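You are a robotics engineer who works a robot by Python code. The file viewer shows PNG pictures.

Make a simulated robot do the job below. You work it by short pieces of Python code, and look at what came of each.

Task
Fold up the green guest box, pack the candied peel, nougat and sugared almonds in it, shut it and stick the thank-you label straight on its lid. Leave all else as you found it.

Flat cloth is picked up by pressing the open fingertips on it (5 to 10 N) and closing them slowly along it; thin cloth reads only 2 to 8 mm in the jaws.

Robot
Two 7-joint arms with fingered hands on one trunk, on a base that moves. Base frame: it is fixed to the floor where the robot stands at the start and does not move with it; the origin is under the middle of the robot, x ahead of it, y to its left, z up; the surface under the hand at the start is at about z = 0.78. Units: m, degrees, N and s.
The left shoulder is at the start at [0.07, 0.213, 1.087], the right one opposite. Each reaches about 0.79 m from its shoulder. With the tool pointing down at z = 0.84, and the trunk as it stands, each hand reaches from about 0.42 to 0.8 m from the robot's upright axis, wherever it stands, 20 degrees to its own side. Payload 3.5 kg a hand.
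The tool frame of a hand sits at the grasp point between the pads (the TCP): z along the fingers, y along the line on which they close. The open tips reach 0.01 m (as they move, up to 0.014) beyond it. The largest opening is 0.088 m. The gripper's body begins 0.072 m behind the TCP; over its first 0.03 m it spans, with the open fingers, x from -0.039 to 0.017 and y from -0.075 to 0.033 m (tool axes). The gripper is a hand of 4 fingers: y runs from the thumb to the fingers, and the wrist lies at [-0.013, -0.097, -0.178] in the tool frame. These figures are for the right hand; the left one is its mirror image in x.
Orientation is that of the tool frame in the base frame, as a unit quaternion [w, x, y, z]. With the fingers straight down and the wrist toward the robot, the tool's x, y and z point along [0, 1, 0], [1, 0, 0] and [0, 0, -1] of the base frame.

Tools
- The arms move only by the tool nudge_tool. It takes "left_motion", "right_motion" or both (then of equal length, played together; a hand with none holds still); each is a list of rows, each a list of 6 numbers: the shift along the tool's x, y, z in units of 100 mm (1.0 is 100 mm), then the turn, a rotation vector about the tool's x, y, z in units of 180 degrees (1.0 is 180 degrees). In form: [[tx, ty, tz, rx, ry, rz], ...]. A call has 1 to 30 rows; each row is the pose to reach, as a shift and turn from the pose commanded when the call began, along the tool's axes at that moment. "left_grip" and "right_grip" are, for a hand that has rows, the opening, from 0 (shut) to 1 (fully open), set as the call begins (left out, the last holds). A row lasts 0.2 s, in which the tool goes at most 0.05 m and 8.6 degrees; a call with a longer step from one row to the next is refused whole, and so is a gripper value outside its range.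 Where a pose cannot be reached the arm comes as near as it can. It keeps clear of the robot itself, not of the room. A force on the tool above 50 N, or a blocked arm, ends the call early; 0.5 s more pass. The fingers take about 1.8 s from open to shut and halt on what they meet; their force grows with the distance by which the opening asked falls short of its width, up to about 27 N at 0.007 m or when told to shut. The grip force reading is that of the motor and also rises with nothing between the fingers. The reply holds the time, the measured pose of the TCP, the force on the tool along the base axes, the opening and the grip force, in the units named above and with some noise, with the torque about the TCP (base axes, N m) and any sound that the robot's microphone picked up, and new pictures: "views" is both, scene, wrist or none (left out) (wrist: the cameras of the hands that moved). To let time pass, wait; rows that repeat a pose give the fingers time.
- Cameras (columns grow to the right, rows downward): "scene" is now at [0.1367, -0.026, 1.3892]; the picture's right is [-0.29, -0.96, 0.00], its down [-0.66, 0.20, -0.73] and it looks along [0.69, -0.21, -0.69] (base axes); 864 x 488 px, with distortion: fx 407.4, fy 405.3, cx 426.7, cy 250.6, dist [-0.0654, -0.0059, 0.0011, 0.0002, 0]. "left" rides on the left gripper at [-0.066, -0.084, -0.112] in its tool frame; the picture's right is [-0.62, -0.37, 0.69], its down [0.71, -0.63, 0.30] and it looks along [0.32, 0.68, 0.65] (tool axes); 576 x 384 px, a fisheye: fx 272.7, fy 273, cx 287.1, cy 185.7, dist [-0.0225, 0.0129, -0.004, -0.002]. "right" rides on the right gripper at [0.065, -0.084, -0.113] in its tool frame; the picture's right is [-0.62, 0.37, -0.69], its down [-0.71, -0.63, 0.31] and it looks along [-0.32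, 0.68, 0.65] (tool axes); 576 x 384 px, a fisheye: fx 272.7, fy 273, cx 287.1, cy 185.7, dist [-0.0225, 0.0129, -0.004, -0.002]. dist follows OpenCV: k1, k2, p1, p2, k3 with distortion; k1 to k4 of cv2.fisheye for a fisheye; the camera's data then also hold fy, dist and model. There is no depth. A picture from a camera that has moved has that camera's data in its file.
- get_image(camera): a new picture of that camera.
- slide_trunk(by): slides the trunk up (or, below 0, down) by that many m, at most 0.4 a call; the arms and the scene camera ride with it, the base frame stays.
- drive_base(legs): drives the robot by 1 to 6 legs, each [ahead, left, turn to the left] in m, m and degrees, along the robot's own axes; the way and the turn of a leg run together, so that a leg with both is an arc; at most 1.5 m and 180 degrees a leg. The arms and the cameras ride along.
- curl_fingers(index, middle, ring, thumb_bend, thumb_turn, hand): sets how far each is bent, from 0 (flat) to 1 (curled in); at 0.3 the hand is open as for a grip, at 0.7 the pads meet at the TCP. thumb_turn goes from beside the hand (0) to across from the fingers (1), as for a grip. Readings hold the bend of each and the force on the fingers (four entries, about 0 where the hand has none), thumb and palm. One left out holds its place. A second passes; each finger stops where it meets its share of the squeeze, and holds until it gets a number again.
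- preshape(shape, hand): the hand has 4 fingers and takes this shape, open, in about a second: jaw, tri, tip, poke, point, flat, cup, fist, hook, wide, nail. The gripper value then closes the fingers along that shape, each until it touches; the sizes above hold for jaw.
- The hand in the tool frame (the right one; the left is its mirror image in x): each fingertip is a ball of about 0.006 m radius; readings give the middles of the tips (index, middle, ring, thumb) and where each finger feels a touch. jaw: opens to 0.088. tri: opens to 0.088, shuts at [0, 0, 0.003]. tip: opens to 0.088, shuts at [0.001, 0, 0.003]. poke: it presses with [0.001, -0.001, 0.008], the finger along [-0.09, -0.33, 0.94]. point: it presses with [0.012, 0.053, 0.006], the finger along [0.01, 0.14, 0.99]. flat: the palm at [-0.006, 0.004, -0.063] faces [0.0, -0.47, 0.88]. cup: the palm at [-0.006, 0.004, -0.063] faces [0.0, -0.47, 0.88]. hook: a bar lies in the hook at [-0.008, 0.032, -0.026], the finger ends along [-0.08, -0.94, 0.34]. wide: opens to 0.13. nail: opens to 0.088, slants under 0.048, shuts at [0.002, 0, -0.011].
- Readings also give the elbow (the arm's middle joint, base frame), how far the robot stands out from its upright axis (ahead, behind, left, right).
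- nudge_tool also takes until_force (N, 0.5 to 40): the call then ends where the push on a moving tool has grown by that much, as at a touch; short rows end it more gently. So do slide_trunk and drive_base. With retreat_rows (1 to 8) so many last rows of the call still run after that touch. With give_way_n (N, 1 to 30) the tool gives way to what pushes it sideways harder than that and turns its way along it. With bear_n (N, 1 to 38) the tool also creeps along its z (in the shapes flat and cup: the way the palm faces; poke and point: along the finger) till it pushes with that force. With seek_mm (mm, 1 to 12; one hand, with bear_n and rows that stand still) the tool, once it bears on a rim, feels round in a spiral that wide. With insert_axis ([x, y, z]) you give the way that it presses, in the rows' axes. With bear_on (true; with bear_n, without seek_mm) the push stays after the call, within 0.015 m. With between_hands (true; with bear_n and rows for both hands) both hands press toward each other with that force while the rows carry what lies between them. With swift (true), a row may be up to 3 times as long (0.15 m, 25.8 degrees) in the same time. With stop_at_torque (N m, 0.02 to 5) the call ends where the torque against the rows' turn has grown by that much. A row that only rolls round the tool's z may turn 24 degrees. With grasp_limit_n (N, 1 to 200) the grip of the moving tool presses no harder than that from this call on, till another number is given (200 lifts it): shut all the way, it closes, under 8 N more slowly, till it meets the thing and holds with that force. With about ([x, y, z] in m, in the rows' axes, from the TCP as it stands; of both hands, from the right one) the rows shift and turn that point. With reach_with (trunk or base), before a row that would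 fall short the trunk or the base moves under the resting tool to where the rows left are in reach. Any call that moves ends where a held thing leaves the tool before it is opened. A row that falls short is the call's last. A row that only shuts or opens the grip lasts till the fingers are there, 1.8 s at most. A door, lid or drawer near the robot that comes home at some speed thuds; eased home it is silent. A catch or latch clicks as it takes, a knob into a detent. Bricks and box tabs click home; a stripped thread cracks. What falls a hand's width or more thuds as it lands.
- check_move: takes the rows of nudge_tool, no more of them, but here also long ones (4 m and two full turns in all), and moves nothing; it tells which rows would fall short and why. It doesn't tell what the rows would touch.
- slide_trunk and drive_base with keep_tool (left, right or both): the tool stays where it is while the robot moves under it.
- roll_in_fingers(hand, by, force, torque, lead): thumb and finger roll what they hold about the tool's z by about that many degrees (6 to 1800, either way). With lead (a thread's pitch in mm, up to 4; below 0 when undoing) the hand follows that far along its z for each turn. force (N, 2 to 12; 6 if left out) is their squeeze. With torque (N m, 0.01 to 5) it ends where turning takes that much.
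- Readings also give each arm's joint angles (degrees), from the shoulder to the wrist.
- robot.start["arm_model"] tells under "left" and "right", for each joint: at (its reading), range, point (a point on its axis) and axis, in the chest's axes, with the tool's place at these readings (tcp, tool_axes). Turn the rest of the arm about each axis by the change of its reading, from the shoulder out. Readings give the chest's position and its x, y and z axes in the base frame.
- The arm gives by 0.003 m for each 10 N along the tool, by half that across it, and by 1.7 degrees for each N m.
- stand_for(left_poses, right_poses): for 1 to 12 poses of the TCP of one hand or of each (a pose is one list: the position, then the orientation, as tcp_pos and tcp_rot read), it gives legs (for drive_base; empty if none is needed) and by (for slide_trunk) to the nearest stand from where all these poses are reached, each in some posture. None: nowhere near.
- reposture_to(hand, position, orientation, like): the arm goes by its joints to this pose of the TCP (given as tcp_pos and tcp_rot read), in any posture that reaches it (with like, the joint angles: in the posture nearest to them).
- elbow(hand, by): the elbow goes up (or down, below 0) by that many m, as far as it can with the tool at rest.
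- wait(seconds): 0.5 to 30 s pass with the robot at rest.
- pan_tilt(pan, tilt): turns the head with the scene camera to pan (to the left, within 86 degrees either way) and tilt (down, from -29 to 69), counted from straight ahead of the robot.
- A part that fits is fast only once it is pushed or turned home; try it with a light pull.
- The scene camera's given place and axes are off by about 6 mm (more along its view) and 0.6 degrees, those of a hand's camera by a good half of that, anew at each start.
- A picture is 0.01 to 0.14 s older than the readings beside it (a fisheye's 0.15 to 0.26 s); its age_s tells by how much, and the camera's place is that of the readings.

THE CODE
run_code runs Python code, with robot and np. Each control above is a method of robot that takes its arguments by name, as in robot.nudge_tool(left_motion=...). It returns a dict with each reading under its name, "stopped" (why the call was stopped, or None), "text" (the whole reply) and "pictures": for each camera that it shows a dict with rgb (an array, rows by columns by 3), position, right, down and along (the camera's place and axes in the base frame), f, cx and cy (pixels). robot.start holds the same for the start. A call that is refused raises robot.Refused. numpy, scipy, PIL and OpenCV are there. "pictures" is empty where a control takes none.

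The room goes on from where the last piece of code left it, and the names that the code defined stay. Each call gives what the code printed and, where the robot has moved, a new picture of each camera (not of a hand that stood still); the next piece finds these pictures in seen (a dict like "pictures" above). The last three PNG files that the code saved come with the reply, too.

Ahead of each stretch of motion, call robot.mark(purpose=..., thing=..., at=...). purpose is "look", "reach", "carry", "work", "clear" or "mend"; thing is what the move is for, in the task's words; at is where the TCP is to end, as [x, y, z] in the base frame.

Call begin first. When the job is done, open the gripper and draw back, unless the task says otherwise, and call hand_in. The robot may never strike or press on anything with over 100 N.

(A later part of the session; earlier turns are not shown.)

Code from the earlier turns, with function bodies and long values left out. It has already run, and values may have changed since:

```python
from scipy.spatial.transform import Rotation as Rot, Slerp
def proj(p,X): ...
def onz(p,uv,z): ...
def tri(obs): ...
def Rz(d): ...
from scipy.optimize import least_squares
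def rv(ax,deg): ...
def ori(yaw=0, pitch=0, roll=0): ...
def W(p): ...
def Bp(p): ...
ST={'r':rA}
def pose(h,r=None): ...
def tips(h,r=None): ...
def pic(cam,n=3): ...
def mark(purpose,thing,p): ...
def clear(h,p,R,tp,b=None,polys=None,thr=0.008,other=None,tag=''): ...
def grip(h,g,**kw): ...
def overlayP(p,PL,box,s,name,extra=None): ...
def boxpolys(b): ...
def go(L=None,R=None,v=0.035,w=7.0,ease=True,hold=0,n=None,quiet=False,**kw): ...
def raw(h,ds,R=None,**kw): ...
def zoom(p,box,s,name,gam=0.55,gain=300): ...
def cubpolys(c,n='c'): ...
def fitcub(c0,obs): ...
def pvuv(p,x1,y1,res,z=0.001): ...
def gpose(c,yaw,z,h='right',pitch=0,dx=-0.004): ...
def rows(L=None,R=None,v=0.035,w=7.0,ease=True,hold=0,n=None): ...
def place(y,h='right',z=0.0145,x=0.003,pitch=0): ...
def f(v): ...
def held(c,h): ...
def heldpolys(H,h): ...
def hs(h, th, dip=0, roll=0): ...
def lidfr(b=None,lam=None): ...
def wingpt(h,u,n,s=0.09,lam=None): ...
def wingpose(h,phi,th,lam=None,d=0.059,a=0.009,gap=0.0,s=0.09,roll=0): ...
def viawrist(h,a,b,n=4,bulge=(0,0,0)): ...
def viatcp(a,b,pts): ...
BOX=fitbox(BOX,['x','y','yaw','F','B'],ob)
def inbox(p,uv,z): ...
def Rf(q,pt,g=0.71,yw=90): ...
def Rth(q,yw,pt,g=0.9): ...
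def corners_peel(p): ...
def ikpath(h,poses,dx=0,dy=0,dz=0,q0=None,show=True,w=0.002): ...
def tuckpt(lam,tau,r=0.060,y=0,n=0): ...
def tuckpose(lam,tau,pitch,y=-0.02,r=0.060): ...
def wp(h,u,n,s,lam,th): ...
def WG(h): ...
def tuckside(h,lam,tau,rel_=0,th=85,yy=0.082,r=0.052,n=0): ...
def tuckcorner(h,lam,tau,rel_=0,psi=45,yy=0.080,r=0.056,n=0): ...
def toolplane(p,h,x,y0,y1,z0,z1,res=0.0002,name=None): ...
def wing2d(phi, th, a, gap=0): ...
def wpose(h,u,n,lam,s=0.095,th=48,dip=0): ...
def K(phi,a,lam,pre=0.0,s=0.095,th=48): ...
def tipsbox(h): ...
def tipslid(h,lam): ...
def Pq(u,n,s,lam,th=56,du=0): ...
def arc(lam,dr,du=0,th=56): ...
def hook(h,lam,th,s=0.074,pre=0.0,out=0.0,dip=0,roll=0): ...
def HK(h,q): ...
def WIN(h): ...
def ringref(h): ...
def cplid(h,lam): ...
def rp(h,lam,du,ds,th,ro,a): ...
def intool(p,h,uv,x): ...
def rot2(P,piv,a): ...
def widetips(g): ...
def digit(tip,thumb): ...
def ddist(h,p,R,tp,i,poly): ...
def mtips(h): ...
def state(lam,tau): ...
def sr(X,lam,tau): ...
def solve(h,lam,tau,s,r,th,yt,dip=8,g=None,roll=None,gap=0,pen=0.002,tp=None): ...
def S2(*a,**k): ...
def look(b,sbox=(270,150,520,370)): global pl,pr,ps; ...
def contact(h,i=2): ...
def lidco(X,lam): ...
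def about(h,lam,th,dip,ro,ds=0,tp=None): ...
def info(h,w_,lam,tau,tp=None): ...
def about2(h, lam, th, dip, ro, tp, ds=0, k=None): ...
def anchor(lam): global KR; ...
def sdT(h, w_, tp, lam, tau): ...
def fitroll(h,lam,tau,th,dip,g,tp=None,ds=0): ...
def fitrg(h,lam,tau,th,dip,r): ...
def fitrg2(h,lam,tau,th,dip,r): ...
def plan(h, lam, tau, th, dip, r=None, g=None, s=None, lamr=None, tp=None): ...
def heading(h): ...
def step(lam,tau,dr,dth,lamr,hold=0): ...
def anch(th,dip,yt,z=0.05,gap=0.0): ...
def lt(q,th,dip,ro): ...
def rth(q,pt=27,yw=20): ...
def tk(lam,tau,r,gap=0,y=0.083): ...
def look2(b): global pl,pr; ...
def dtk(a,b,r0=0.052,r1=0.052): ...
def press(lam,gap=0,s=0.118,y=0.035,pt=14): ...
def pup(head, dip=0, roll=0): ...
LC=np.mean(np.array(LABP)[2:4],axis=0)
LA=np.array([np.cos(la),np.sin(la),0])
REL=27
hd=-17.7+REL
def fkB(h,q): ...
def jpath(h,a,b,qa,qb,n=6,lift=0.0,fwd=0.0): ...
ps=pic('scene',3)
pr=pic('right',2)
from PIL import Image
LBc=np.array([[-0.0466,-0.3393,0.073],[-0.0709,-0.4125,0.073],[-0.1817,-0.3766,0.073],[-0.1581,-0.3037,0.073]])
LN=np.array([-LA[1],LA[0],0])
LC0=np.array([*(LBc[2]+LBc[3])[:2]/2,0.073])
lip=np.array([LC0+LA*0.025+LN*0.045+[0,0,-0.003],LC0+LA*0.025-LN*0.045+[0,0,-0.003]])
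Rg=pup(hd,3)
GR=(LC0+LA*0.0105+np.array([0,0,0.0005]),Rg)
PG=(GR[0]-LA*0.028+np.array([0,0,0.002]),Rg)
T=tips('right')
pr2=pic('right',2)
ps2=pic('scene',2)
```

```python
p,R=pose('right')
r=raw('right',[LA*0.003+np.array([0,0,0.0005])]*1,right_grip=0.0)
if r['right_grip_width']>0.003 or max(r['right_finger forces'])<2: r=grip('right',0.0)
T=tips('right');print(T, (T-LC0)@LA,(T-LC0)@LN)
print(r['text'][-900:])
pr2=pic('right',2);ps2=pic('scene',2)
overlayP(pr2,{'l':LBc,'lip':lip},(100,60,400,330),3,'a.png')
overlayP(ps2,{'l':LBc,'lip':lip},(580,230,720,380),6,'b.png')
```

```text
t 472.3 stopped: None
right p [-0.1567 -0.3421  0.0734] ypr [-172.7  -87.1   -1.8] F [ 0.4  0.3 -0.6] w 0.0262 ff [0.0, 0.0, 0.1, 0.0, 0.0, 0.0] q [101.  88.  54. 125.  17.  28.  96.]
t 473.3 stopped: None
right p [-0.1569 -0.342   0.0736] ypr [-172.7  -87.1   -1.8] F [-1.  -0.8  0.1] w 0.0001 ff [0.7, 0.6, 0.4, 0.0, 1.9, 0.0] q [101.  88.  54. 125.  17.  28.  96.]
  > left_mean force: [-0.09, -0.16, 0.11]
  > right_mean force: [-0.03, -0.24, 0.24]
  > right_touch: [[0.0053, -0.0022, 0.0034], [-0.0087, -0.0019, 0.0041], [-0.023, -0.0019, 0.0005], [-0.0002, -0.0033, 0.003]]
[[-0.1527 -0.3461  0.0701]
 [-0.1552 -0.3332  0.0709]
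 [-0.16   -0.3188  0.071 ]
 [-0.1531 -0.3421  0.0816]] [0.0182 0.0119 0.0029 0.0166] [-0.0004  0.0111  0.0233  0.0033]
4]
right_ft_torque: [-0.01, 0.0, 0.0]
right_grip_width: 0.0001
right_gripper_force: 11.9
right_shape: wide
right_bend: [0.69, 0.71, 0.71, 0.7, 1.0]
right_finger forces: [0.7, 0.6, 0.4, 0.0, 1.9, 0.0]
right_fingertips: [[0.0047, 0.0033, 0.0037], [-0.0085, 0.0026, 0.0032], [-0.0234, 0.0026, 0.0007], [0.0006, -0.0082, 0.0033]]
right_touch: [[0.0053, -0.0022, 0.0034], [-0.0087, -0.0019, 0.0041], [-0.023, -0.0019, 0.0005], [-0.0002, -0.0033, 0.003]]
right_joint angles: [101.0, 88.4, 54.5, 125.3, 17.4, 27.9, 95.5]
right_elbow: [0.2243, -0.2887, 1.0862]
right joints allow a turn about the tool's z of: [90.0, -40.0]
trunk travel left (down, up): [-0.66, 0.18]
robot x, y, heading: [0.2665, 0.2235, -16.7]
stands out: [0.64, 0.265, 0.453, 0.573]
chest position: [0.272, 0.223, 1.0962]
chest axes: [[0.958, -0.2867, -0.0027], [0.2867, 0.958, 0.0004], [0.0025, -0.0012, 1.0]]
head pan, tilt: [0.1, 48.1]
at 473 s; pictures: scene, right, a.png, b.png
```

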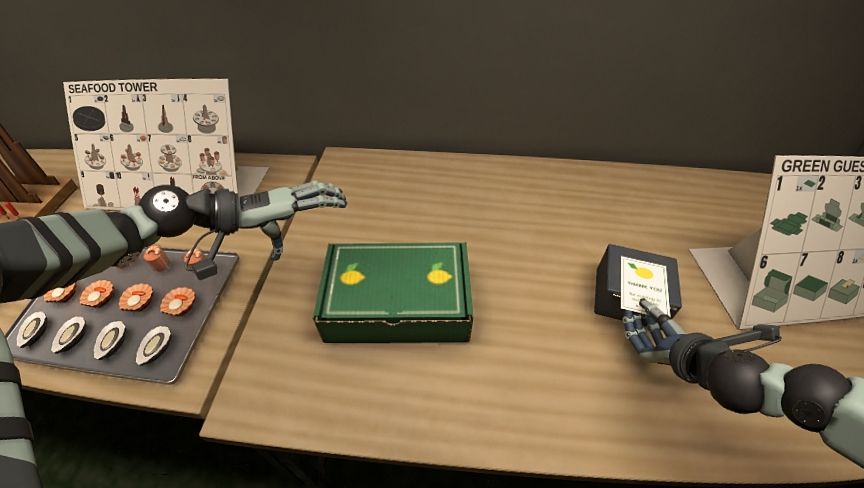

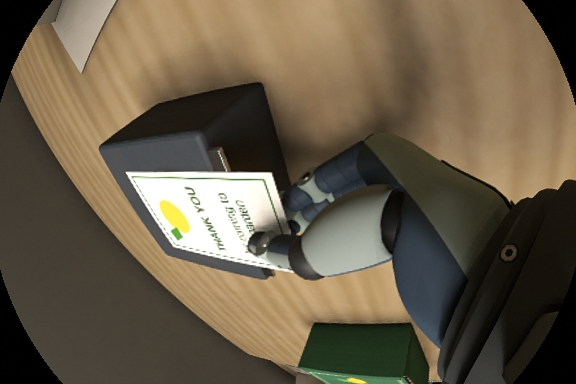

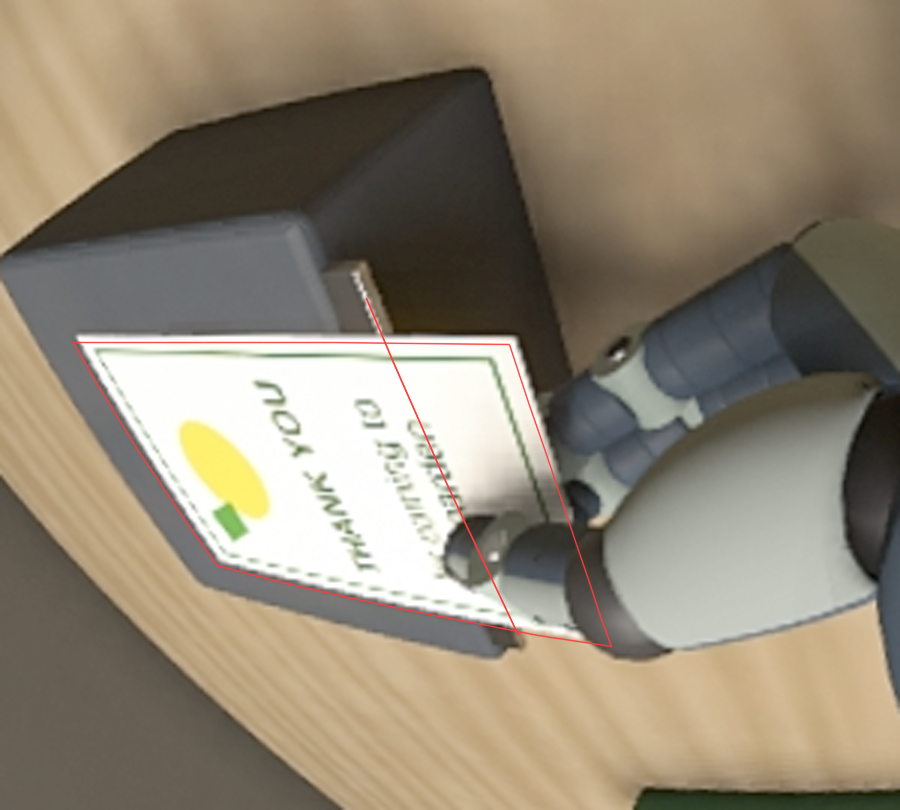

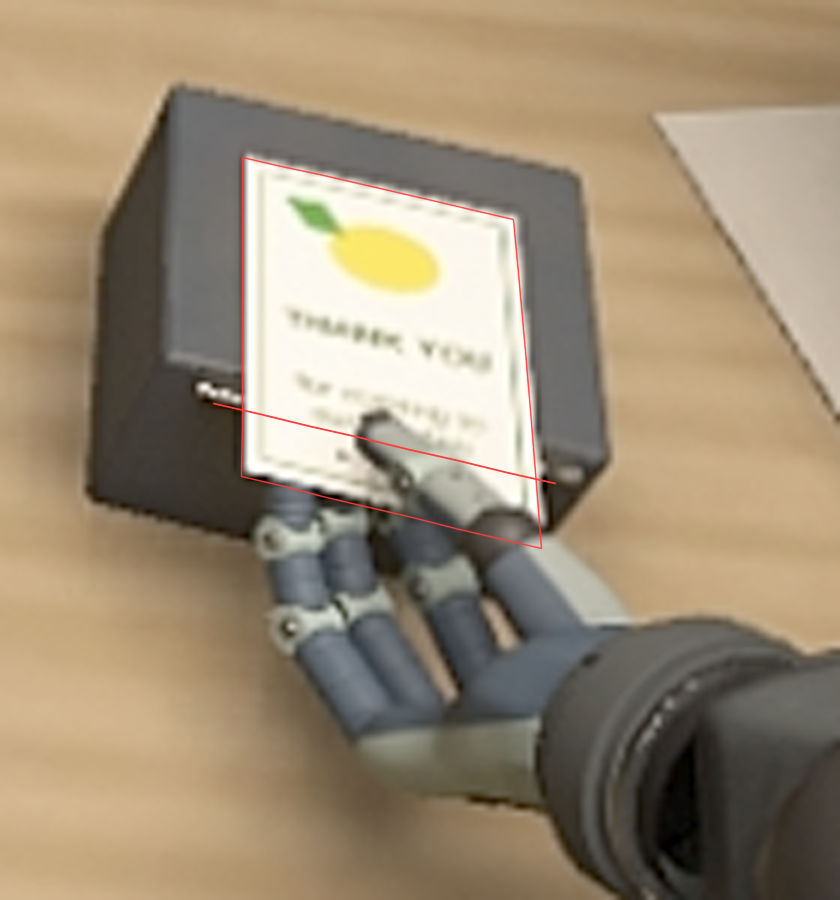

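```python
p,R=pose('right');PGR=(p.copy(),R.copy())
tg=p-LA*0.03+np.array([0,0,0.010])
mark('carry','thank-you label',tg)
ds=[(tg-p)*u for u in [0.02,0.08,0.18,0.32,0.48,0.65,0.83,1.0]]
r=raw('right',ds,until_force=7)
print(r['right_fingertips'],r.get('right_touch'),r['right_gripper_force'])
pr2=pic('right',2);ps2=pic('scene',2)
overlayP(pr2,{'l':LBc,'lip':lip},(60,60,400,330),3,'a.png')
overlayP(ps2,{'l':LBc,'lip':lip},(580,230,720,380),6,'b.png')
```

```text
t 475.4 stopped: None
right p [-0.1875 -0.333   0.0832] ypr [-170.6  -87.2    0.3] F [-0.2  0.1 -0.9] w 0.0001 ff [16.9, 5.8, 2.6, 0.0, 25.6, 0.0] q [102.  94.  55. 132.  21.  31.  95.]
  > right_touch: [[0.0063, -0.0009, 0.0038], [-0.0091, -0.0046, 0.0021], [-0.0227, -0.0049, -0.0018], [0.0013, -0.0019, 0.0031]]
[[0.005, 0.0024, 0.0031], [-0.0108, -0.0003, 0.0037], [-0.022, -0.0021, 0.0002], [0.0009, -0.0047, 0.0019]] [[0.0063, -0.0009, 0.0038], [-0.0091, -0.0046, 0.0021], [-0.0227, -0.0049, -0.0018], [0.0013, -0.0019, 0.0031]] 27.1
at 475 s; pictures: scene, right, a.png, b.png
```

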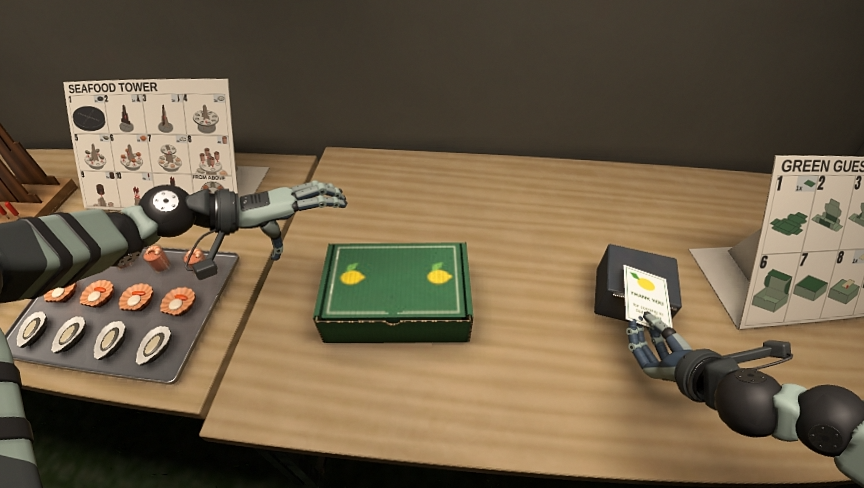

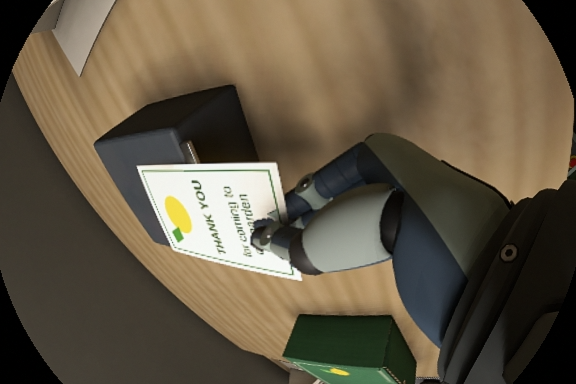

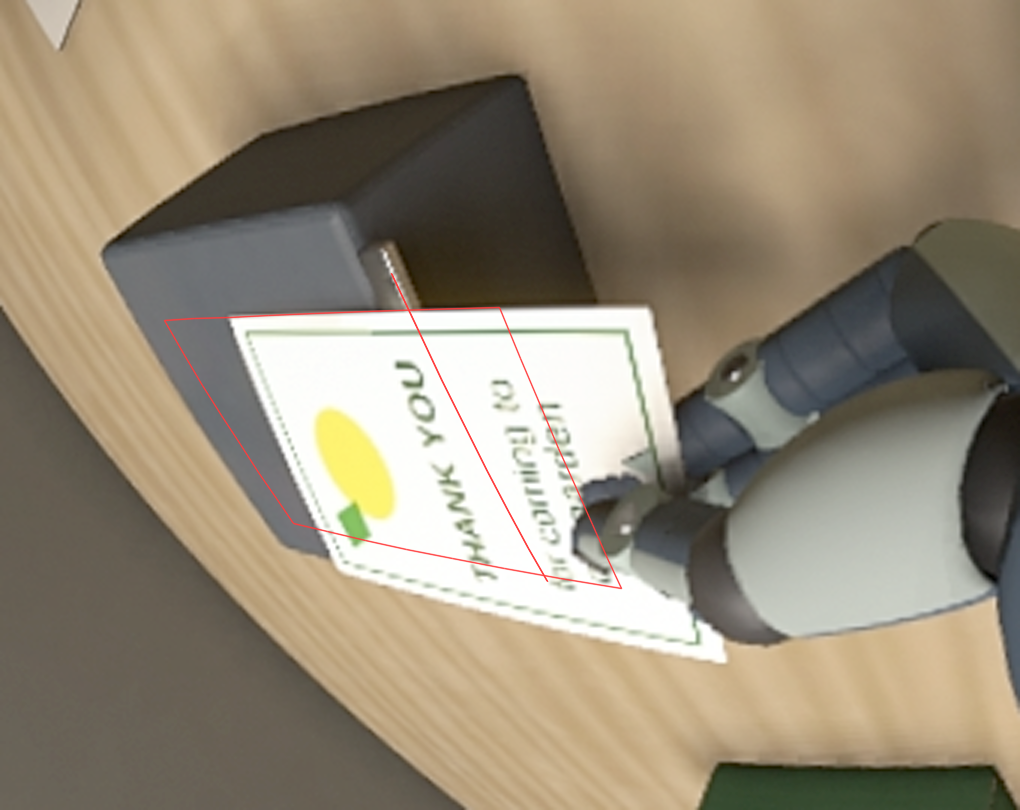

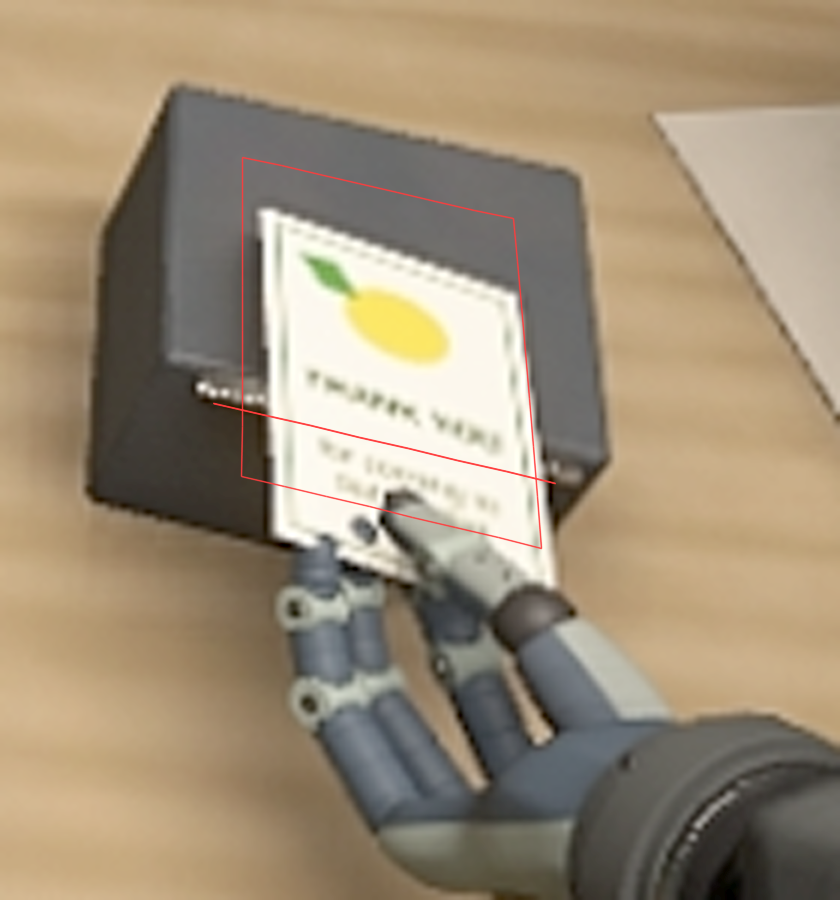

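```python
LW_,LL_=0.077,0.116
def labpts(c,R,w=None,l=None):
    w=w or LW_;l=l or LL_
    return c+np.array([[l/2,w/2,0],[l/2,-w/2,0],[-l/2,-w/2,0],[-l/2,w/2,0]])@R.T   # BL BR FR FL
def fitlab(obs,c0,R0,free=False):
    def mk(v): return c0+v[:3]*0.001,Rot.from_rotvec(np.radians(v[3:6])).as_matrix()@R0
    def f(v):
        P=labpts(*mk(v),*( (LW_+v[6]*0.001,LL_+v[7]*0.001) if free else ()))
        return np.concatenate([proj(p,W(P[i]))[0]-np.array(uv) for p,i,uv in obs]+[v*0.01])
    s=least_squares(f,np.zeros(8 if free else 6));c,R=mk(s.x)
    print('c',c.round(4),'yaw,pitch,roll',Rot.from_matrix(R).as_euler('ZYX',degrees=True).round(1),'res',np.linalg.norm(s.fun[:2*len(obs)].reshape(-1,2),axis=1).round(1),s.x[6:].round(1))
    return c,R
uu=lambda o,s,x,y:(o[0]+x/s-0.5,o[1]+y/s-0.5)
o1=(60,60);o2=(580,230)
ob=[(pr2,1,uu(o1,3,230,317)),(pr2,2,uu(o1,3,650,306)),(pr2,3,uu(o1,3,727,663)),(pr2,0,uu(o1,3,337,572)),(ps2,0,uu(o2,6,260,208)),(ps2,1,uu(o2,6,518,294)),(ps2,3,uu(o2,6,275,538))]
c,Rl=fitlab(ob,LC0+LA*0.028,Rz(-17.7));fitlab(ob[:4],c,Rl);fitlab(ob,c,Rl,True)
print(labpts(c,Rl))
p,R=pose('right');print('in tool',R.T@(c-p),R.T@Rl)
overlayP(ps2,boxpolys(BOX),(295,225,495,360),5,'a.png')
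zoom(ps2,(295,225,495,360),5,'b.png',gam=0.7,gain=330)
```

```text
c [-0.1443 -0.3491  0.0806] yaw,pitch,roll [-16.9   1.6  10.6] res [0.6 0.2 0.5 0.1 0.2 1.2 0.9] []
c [-0.1441 -0.3489  0.0803] yaw,pitch,roll [-16.9   1.6  10.6] res [0.2 0.2 0.3 0.3] []
c [-0.1443 -0.3492  0.0806] yaw,pitch,roll [-16.7   1.7  10.7] res [0.6 0.1 0.4 0.2 0.2 1.2 0.8] [-0.3  0.4]
[[-0.0777 -0.3298  0.0861]
 [-0.1    -0.4021  0.0719]
 [-0.211  -0.3684  0.0751]
 [-0.1886 -0.2961  0.0893]]
in tool [0.0228 0.0006 0.0401] [[ 0.4376 -0.8814  0.1777]
 [-0.0162 -0.2053 -0.9786]
 [ 0.899   0.4254 -0.1041]]
at 475 s; pictures: a.png, b.png
```

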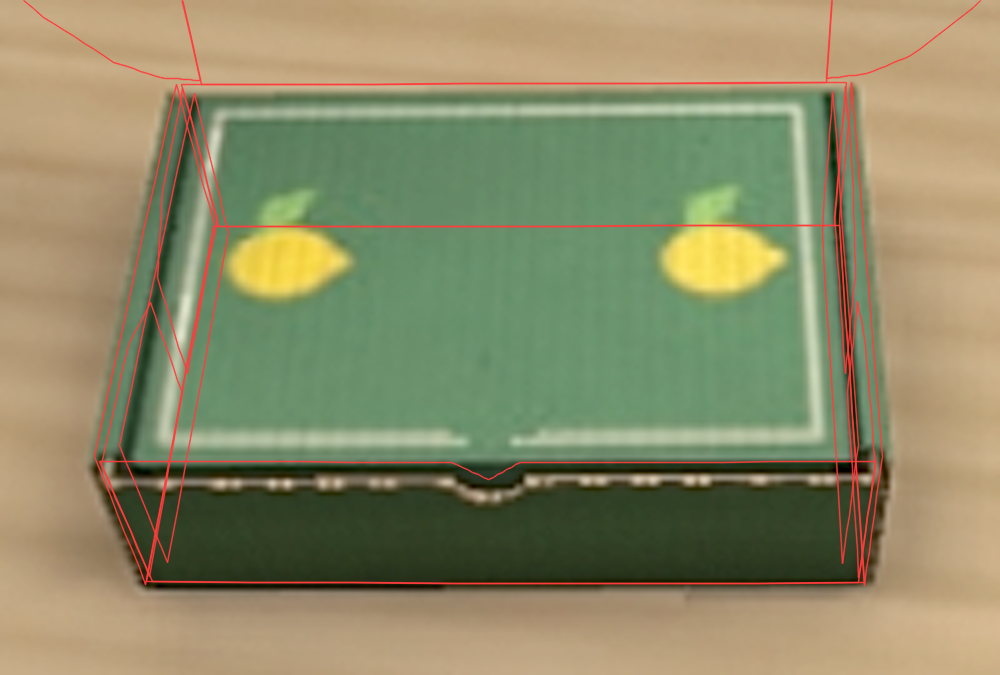

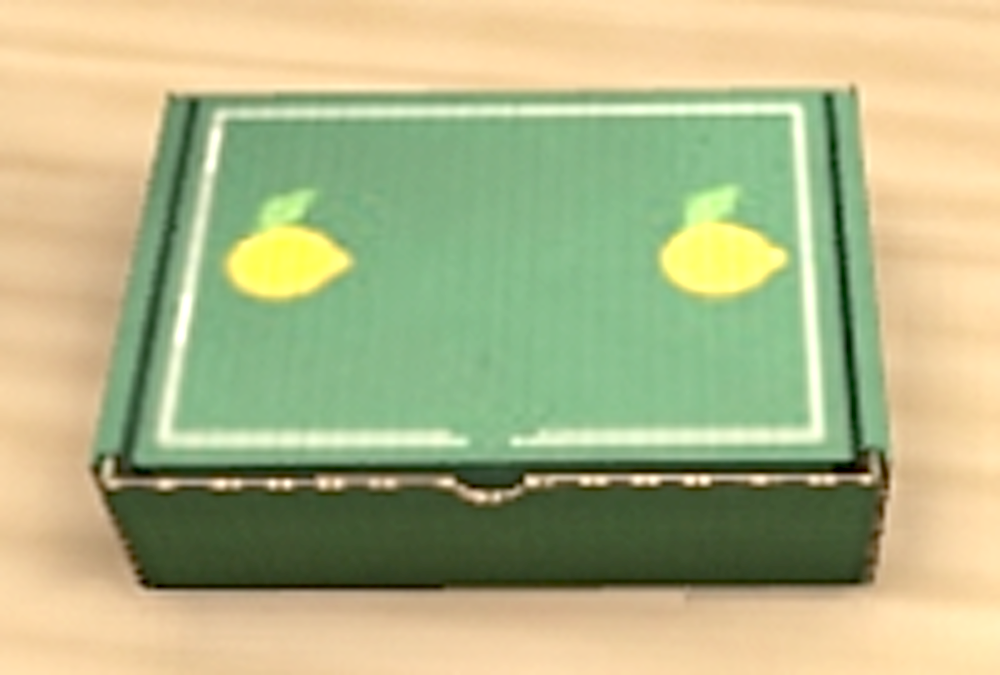

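```python
p,R=pose('right');CT=R.T@(c-p);RT=R.T@Rl
ps3=pic('scene',6)
# white frame on the lid: sub-pixel line centres
img=ps3['rgb'].astype(float);red=img[...,0]
def vline(xs,y0,y1):
    out=[]
    for x in xs:
        s=red[y0:y1,x];w=np.clip(s-np.median(s)-10,0,None);out.append((x,y0+(w*np.arange(len(s))).sum()/w.sum()))
    return np.array(out)
fb=vline(range(345,450,3),244,251);ff=vline(list(range(333,382,3))+list(range(406,455,3)),308,316)
for nm,L,z in (('back',fb,0.0815),('front',ff,0.0765)):
    P=Bp(onz(ps3,L,W([0,0,z])[2]));k=np.polyfit(P[:,1],P[:,0],1);print(nm,'x at y=.053',np.polyval(k,0.053).round(4),'yaw',-np.degrees(np.arctan(k[0])).round(2))
cs=Bp(onz(ps3,np.array([uu((295,225),5,*a) for a in [(219,116),(797,108)]]),W([0,0,0.0815])[2]));cf=Bp(onz(ps3,np.array([uu((295,225),5,*a) for a in [(163,438),(817,433)]]),W([0,0,0.0765])[2]))
print(cs,cf,'centre',np.r_[cs,cf].mean(0),'axis yaw',np.degrees(np.arctan2(*(cs.mean(0)-cf.mean(0))[[1,0]])))
BX=dict(BOX);BX.update(state(182.3,90));BX['F']=85;BX.update(x=-0.096,y=0.053,yaw=-0.2)
print(boxpolys(BX)['lid'].round(4))
```

```text
back x at y=.053 -0.0306 yaw 0.28
front x at y=.053 -0.1634 yaw 0.18
[[-0.0324  0.1548  0.0815]
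 [-0.0301 -0.0474  0.0815]] [[-0.1632  0.1544  0.0765]
 [-0.1619 -0.048   0.0765]] centre [-0.0969  0.0535  0.079 ] axis yaw 0.22651884883522544
[[-0.0183 -0.0583  0.081 ]
 [-0.1682 -0.0577  0.075 ]
 [-0.1674  0.1642  0.075 ]
 [-0.0175  0.1637  0.081 ]]
at 475 s; pictures: none, as the robot has not moved
```

```python
BX.update(x=-0.0965,y=0.0535,yaw=0.2);Y=Rz(0.2);B0=np.array([BX['x'],BX['y'],0])
def toolfor(th,h,yoff=-0.008,xfar=0.0595,yaw=0.2):
    Rlab=Rz(yaw)@rv([0,1,0],th)
    far=B0+Y@np.array([xfar,yoff,0.0805+h])
    cc=far-Rlab[:,0]*LL_/2
    Rt=Rlab@RT.T
    return cc-Rt@CT,Rt
tpR=np.array(ST['r']['right_fingertips'])
for th in (8,10,12,14,16,20):
    pp,Rt=toolfor(th,0)
    clear('right',pp,Rt,tpR,BX,thr=0.012,tag='th%d'%th)
    ikpath('right',[toolfor(th,0.04),(pp,Rt)],q0=[100,70,60,125,20,30,150])
    print('   tool z',Rt[:,2].round(2),'tips',(pp+tpR@Rt.T-B0).round(3).tolist())
print(robot.start['arm_model']['right'])
```

```text
th8 right idx-F -4, rng-F -4, mid-lid -4, mid-F -3, rng-tuck -3, rng-lid -3, mid-tuck -3, idx-lid 1, idx-tuck 1
r [-0.14   0.048  0.136] [115   5  67 110  59  24 164] err 0.0 0.0 elbow [-0.31 -0.21  0.43] sw 0.371
r [-0.14   0.048  0.096] [110   3  63 109  55  29 163] err 0.0 0.0 elbow [-0.3 -0.2  0.4] sw 0.378
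   tool z [ 0.87  0.43 -0.23] tips [[-0.039, -0.009, 0.093], [-0.045, 0.006, 0.094], [-0.053, 0.015, 0.095], [-0.041, -0.004, 0.1]]
th10 right mid-F -3, rng-F -0, idx-F 0, mid-lid 1, mid-tuck 1, rng-tuck 1, rng-lid 1, idx-lid 5, midT-lid 5
r [-0.139  0.048  0.139] [116   5  67 109  58  20 163] err 0.0 0.0 elbow [-0.31 -0.21  0.43] sw 0.374
r [-0.139  0.048  0.099] [111   4  64 108  55  26 162] err 0.0 0.0 elbow [-0.3  -0.21  0.41] sw 0.38
   tool z [ 0.87  0.43 -0.26] tips [[-0.038, -0.009, 0.097], [-0.045, 0.006, 0.098], [-0.052, 0.015, 0.099], [-0.04, -0.004, 0.103]]
th12 right mid-F -0, rng-F 3, mid-tuck 5, mid-lid 5, idx-F 5, rng-tuck 6, rng-lid 6, midT-lid 9, idx-lid 10
r [-0.139  0.048  0.143] [116   6  68 108  57  17 162] err 0.0 0.0 elbow [-0.31 -0.22  0.44] sw 0.378
r [-0.139  0.048  0.103] [112   4  64 107  55  22 161] err 0.0 0.0 elbow [-0.3  -0.21  0.41] sw 0.383
   tool z [ 0.86  0.43 -0.29] tips [[-0.038, -0.009, 0.1], [-0.044, 0.006, 0.101], [-0.052, 0.015, 0.103], [-0.039, -0.004, 0.107]]
th14 right mid-F 4, rng-F 7, mid-lid 9, mid-tuck 9, idx-F 10, rng-tuck 11, rng-lid 11
r [-0.138  0.048  0.146] [117   6  68 107  57  13 162] err 0.0 0.0 elbow [-0.32 -0.22  0.44] sw 0.382
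r [-0.138  0.048  0.106] [112   5  65 106  54  19 161] err 0.0 0.0 elbow [-0.31 -0.21  0.42] sw 0.387
   tool z [ 0.85  0.43 -0.32] tips [[-0.037, -0.009, 0.103], [-0.043, 0.006, 0.105], [-0.051, 0.015, 0.107], [-0.038, -0.004, 0.11]]
th16 right mid-F 9, rng-F 11
r [-0.137  0.048  0.15 ] [118   7  68 106  57  10 161] err 0.0 0.0 elbow [-0.32 -0.22  0.45] sw 0.387
r [-0.137  0.048  0.11 ] [113   5  65 105  54  15 160] err 0.0 0.0 elbow [-0.31 -0.21  0.42] sw 0.39
   tool z [ 0.83  0.43 -0.35] tips [[-0.036, -0.009, 0.107], [-0.042, 0.006, 0.108], [-0.05, 0.015, 0.111], [-0.037, -0.004, 0.114]]
th20 right 
r [-0.134  0.048  0.157] [119   7  69 103  56   3 159] err 0.0 0.0 elbow [-0.32 -0.22  0.45] sw 0.398
r [-0.134  0.048  0.117] [115   6  66 103  54   8 159] err 0.0 0.0 elbow [-0.31 -0.22  0.43] sw 0.4
   tool z [ 0.81  0.43 -0.41] tips [[-0.034, -0.009, 0.113], [-0.04, 0.006, 0.115], [-0.048, 0.015, 0.118], [-0.034, -0.004, 0.12]]
{'at': [169.91, -6.07, -35.94, 121.42, -30.7, -16.82, -12.92], 'range': [[-66.0, 170.0], [-23.0, 147.0], [-147.0, 147.0], [2.0, 144.0], [-84.0, 84.0], [-115.0, 115.0], [-172.0, 172.0]], 'point': [[0.0672, -0.1448, 0.0004], [0.0672, -0.2123, 0.0004], [0.0824, -0.2029, 0.0871], [0.1413, -0.1978, 0.2872], [0.2907, -0.3267, 0.1822], [0.3488, -0.3314, 0.1394], [0.3821, -0.3314, 0.0957]], 'axis': [[0.0, -1.0, 0.0005], [0.985, -0.0001, -0.1727], [0.1717, 0.1063, 0.9794], [0.5634, 0.805, -0.1861], [-0.5678, 0.2136, -0.795], [-0.178, -0.9748, -0.1348], [0.605, -0.0004, -0.7962]], 'slides': [False, False, False, False, False, False, False], 'tcp': [0.4464, -0.3189, -0.038], 'tool_axes': [[-0.0001, 1.0, -0.0005], [1.0, 0.0001, 0.004], [0.004, -0.0005, -1.0]]}
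at 475 s; pictures: none, as the robot has not moved
```

```python
TH=16
p,R=pose('right');HV=toolfor(TH,0.02)
sl=Slerp([0,1],Rot.from_matrix([R,HV[1]]))
w1=(p+np.array([0,0.008,0.04]),sl(0.06).as_matrix())
w2=(np.array([-0.172,-0.26,0.152]),sl(0.3).as_matrix())
w3=(np.array([-0.148,-0.05,0.158]),sl(0.85).as_matrix())
w4=(np.array([-0.139,0.03,0.143]),HV[1])
WP=[w1,w2,w3,w4,HV]
ikpath('right',WP)
for a,b in WP: print(labpts(a+b@CT,b@RT)[:,2].round(3))
mark('carry','thank-you label',HV[0])
go(R=WP,v=0.026,w=4,hold=2)
print(ST['r']['right_fingertips'])
pr4=pic('right',3);ps4=pic('scene',4)
p,R=pose('right');P=labpts(p+R@CT,R@RT);print(P-B0)
overlayP(pr4,{'l':P},(60,60,400,330),3,'a.png')
overlayP(ps4,{'l':P},(295,205,495,360),5,'b.png')
```

```text
r [-0.187 -0.325  0.123] [108  94  63 136  37  28 105] err 0.0 0.0 elbow [-0.58 -0.51  0.3 ] sw 0.274
r [-0.172 -0.26   0.152] [114  77  67 137  53  27 127] err 0.0 0.0 elbow [-0.5  -0.49  0.34] sw 0.266
r [-0.148 -0.05   0.158] [114  27  74 122  64  18 157] err 0.0 0.0 elbow [-0.33 -0.32  0.42] sw 0.325
r [-0.139  0.03   0.143] [111  12  75 108  64  15 157] err 0.0 0.0 elbow [-0.31 -0.25  0.41] sw 0.375
r [-0.137  0.048  0.13 ] [109   8  74 105  63  16 157] err 0.0 0.0 elbow [-0.3  -0.23  0.41] sw 0.388
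[0.124 0.111 0.116 0.129]
[0.145 0.136 0.147 0.157]
[0.134 0.132 0.159 0.161]
[0.114 0.114 0.146 0.146]
[0.1   0.1   0.132 0.132]
t 480.5 stopped: None
right p [-0.137   0.0485  0.1313] ypr [-144.1  -69.6    7.9] F [0.1 0.7 0. ] w 0.0001 ff [18.0, 5.5, 2.3, 0.0, 25.8, 0.1] q [107.   9.  78. 105.  66.  17. 156.]
  > left_mean force: [0.05, 0.07, 0.19]
  > right_mean force: [-0.01, 0.18, -0.01]
  > right_touch: [[0.006, -0.0005, 0.0031], [-0.0079, -0.0027, 0.0024], [-0.0222, -0.0062, -0.0007], [0.0008, -0.002, 0.0015]]
[[0.005, 0.0024, 0.0031], [-0.0081, -0.0001, 0.0035], [-0.0229, -0.0018, -0.0006], [0.0009, -0.0047, 0.0019]]
[[ 0.0591  0.0312  0.1021]
 [ 0.0597 -0.0458  0.1019]
 [-0.0519 -0.0467  0.1337]
 [-0.0524  0.0303  0.134 ]]
at 481 s; pictures: scene, right, a.png, b.png
```

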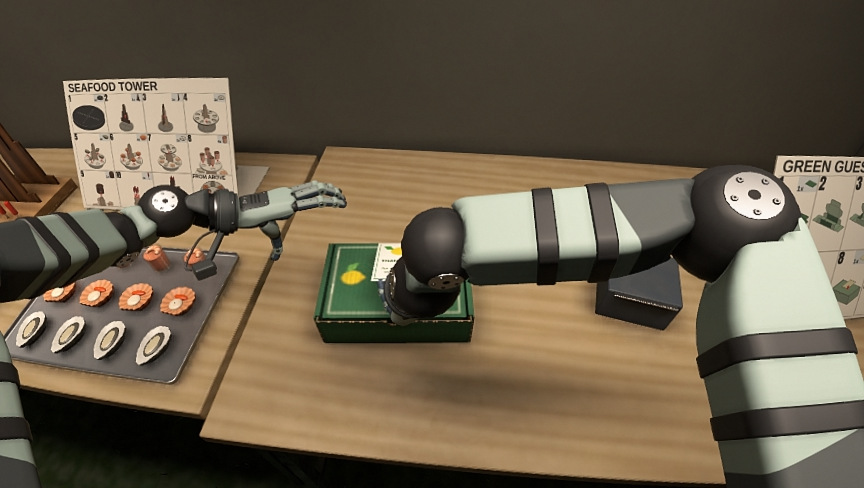

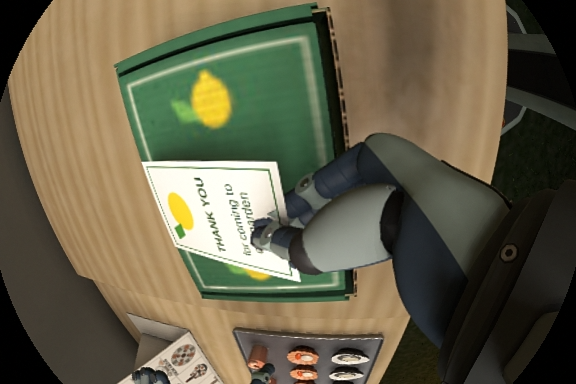

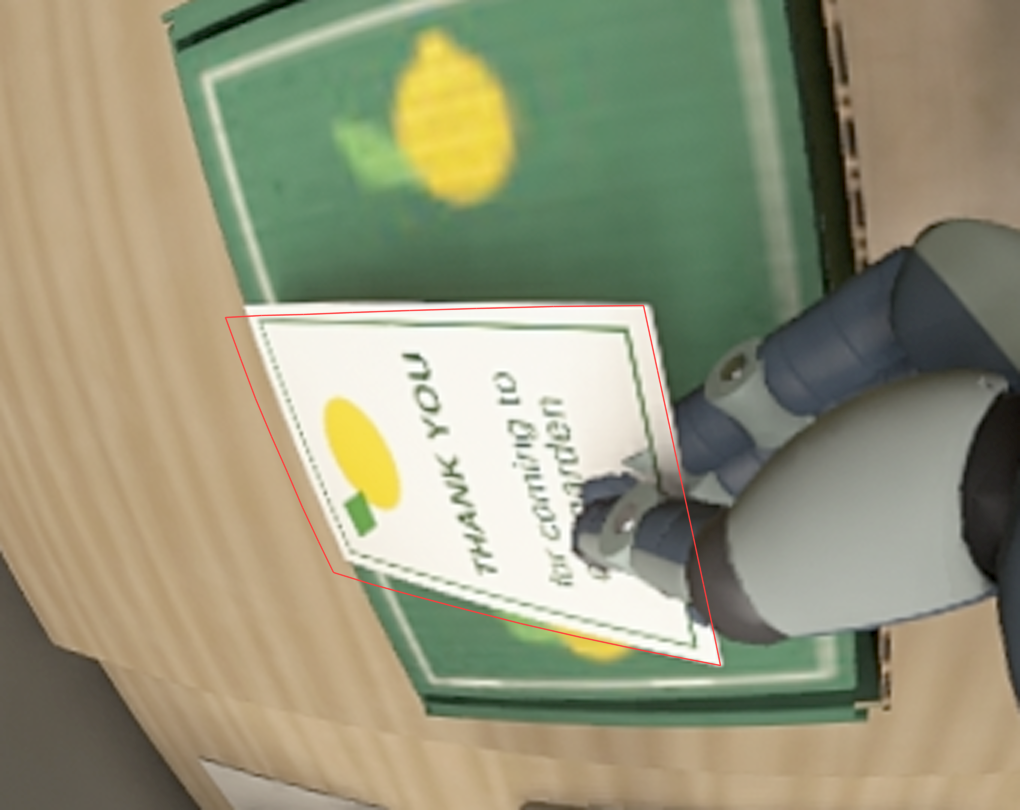

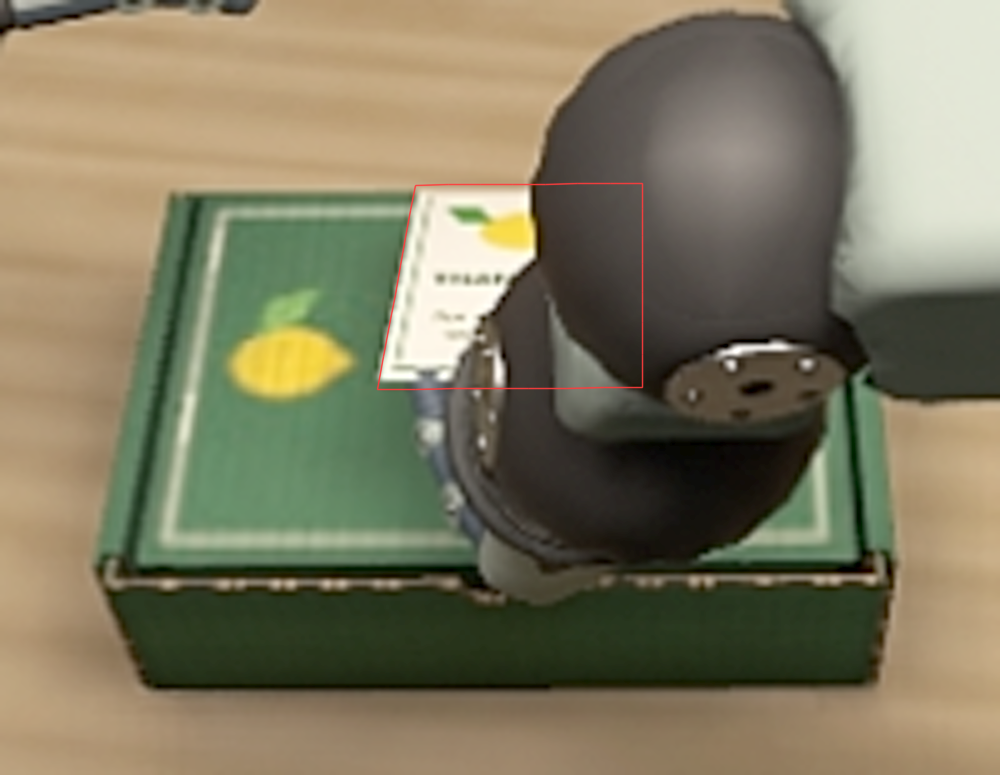

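```python
pl4=pic('left',3)
o1=(60,60);o3=(295,205)
ob=[(pr4,1,uu(o1,3,244,306)),(pr4,2,uu(o1,3,650,305)),(pr4,3,uu(o1,3,724,665)),(pr4,0,uu(o1,3,346,562)),(ps4,0,uu(o3,5,418,186)),(ps4,3,uu(o3,5,380,381))]
c4,R4=fitlab(ob,p+R@CT,R@RT);fitlab(ob[:4],c4,R4)
print(labpts(c4,R4)-B0)
print('BL',Bp(tri([(ob[3][0],ob[3][2]),(ob[4][0],ob[4][2])])[0])-B0,'FL',Bp(tri([(ob[2][0],ob[2][2]),(ob[5][0],ob[5][2])])[0])-B0)
fr=np.array([[0.0655,0.1012,0.0815],[0.0655,-0.1012,0.0815],[-0.066,-0.1012,0.0765],[-0.066,0.1012,0.0765]])@Y.T+B0
overlayP(pr4,{'l':labpts(c4,R4),'f':fr},(90,0,380,320),3,'a.png')
u=proj(pl4,W(labpts(c4,R4)));print(u)
x0,y0=np.clip((u.mean(0)-[130,110]).astype(int),0,[316,164])
overlayP(pl4,{'l':labpts(c4,R4),'f':fr},(x0,y0,x0+260,y0+220),4,'b.png');print(x0,y0)
```

```text
c [-0.0943  0.0456  0.1158] yaw,pitch,roll [ 0.3 18.4  1. ] res [0.5 0.5 1.  0.6 2.1 1.7] []
c [-0.0944  0.0459  0.1152] yaw,pitch,roll [ 0.3 18.4  0.5] res [0.3 0.2 0.2 0.3] []
[[ 0.0572  0.0308  0.0981]
 [ 0.0572 -0.0462  0.0969]
 [-0.0529 -0.0467  0.1334]
 [-0.0529  0.0303  0.1346]]
BL [0.0576 0.0303 0.0999] FL [-0.0529  0.0287  0.1366]
[[351.7404 198.7622]
 [358.6364 155.5507]
 [407.7355  67.114 ]
 [419.1989  90.5096]]
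254 17
at 481 s; pictures: a.png, b.png
```

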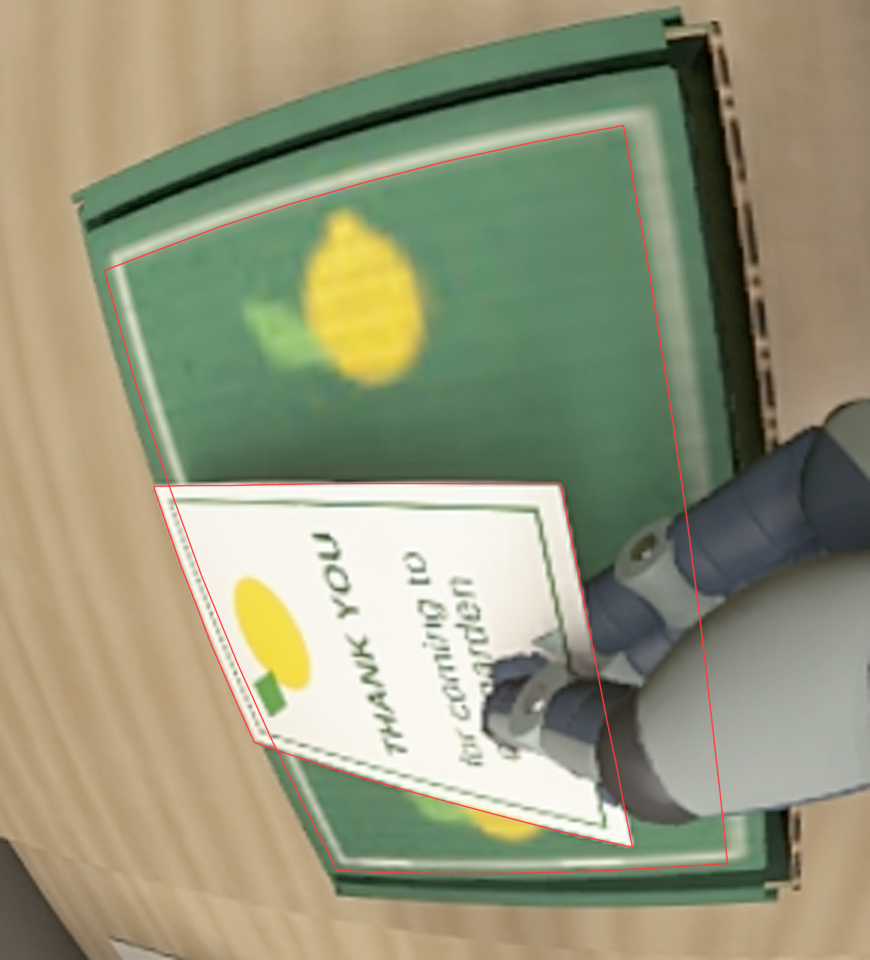

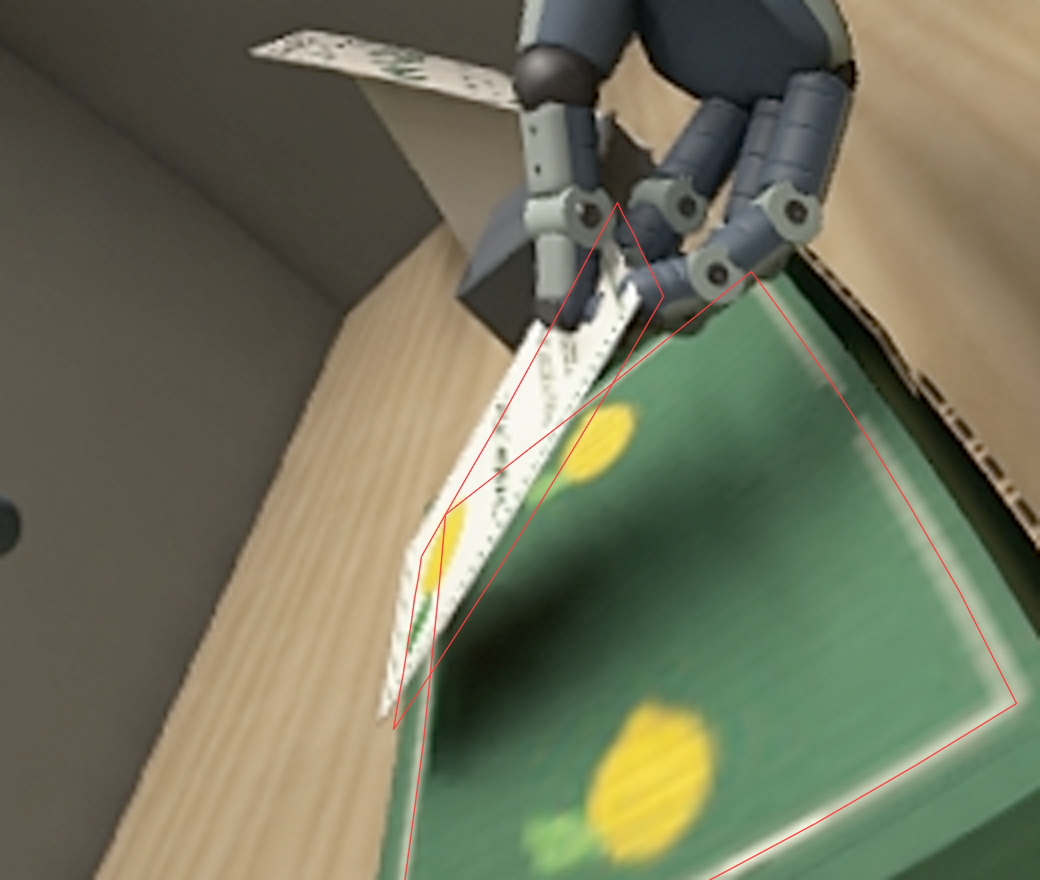

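```python
o4=(90,0)
FRM=np.array([[0.0658,0.1012,0],[0.0658,-0.1012,0],[-0.0658,-0.1012,0],[-0.0658,0.1012,0]])
def fitfr(obs,c0,R0):
    def mk(v): return c0+v[:3]*0.001,Rot.from_rotvec(np.radians(v[3:6])).as_matrix()@R0
    def f(v):
        c,R=mk(v);P=c+FRM@R.T
        return np.concatenate([proj(p,W(P[i]))[0]-np.array(uv) for p,i,uv in obs]+[v*0.01])
    s=least_squares(f,np.zeros(6));c,R=mk(s.x)
    print('frame c',c.round(4),'ypr',Rot.from_matrix(R).as_euler('ZYX',degrees=True).round(1),'res',np.linalg.norm(s.fun[:2*len(obs)].reshape(-1,2),axis=1).round(1));return c,R
cF,RF=fitfr([(pr4,1,uu(o4,3,117,259)),(pr4,2,uu(o4,3,649,117)),(pr4,3,uu(o4,3,742,853)),(pr4,0,uu(o4,3,342,863))],B0+[0,0,0.079],Y)
c5,R5=fitlab(ob[:4],c4,R4)
print('label in lid frame',((labpts(c5,R5)-cF)@RF).round(4),Rot.from_matrix(RF.T@R5).as_euler('ZYX',degrees=True).round(1))
p,R=pose('right');tpR=np.array(ST['r']['right_fingertips'])
dn=np.array([0,0,-0.017])
tpL=widetips(0.04)*np.array([-1,1,1]);print(tpL)
for yaw,pit in ((-68,32),(-80,32),(-68,20),(-90,40)):
    RL=Y@ori(yaw,pit)
    TT=tpL@RL.T;i=TT[:,2].argmin()
    pL=B0+np.array([0.045,-0.008,0.091])-TT[i]
    print(yaw,pit,'lowest',i,(pL+TT-B0).round(3).tolist())
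    clear('left',pL,RL,tpL,BX,thr=0.012,other=('right',p+dn,R,tpR))
    ikpath('left',[(pL,RL)])
```

```text
frame c [-0.1013  0.052   0.0777] ypr [-0.2 -2.9 -0.4] res [0.7 0.1 0.9 1.3]
c [-0.0944  0.0459  0.1152] yaw,pitch,roll [ 0.3 18.4  0.5] res [0.3 0.2 0.2 0.3] []
label in lid frame [[ 0.0626  0.0328  0.0167]
 [ 0.063  -0.0442  0.0154]
 [-0.0451 -0.0455  0.0574]
 [-0.0455  0.0315  0.0587]] [ 0.7 21.2  1. ]
[[-0.005   0.0081  0.0025]
 [ 0.009   0.0081  0.0035]
 [ 0.0227  0.0084  0.001 ]
 [-0.     -0.0084  0.0015]]
-68 32 lowest 3 [[0.046, -0.023, 0.099], [0.059, -0.019, 0.098], [0.071, -0.012, 0.1], [0.045, -0.008, 0.091]]
 left thbT-lid 4, midT-lid 11, idxT-lid 11
l [-0.049  0.04   0.097] [106  19  21  73 -44 -16 -63] err 0.0 0.0 elbow [-0.31  0.3   0.36] sw 0.494
-80 32 lowest 3 [[0.043, -0.023, 0.099], [0.057, -0.021, 0.098], [0.07, -0.018, 0.1], [0.045, -0.008, 0.091]]
 left thbT-lid 4, midT-lid 11, idxT-lid 11
l [-0.05   0.039  0.097] [ 97  19  28  56 -50 -35 -61] err 0.0 0.0 elbow [-0.3   0.3   0.32] sw 0.528
-68 20 lowest 3 [[0.046, -0.025, 0.096], [0.059, -0.02, 0.095], [0.072, -0.014, 0.097], [0.045, -0.008, 0.091]]
 left thbT-lid 4, midT-lid 8, idxT-lid 8, rngT-lid 11
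l [-0.049  0.039  0.095] [112  13  18  73 -36 -19 -58] err 0.0 0.0 elbow [-0.31  0.27  0.4 ] sw 0.498
-90 40 lowest 3 [[0.04, -0.021, 0.101], [0.054, -0.022, 0.1], [0.068, -0.02, 0.102], [0.045, -0.008, 0.091]]
 left thbT-lid 4
l [-0.051  0.04   0.098] [ 80  20  60  38 -39 -65 -72] err 0.0 0.0 elbow [-0.3   0.29  0.25] sw 0.563
at 481 s; pictures: none, as the robot has not moved
```

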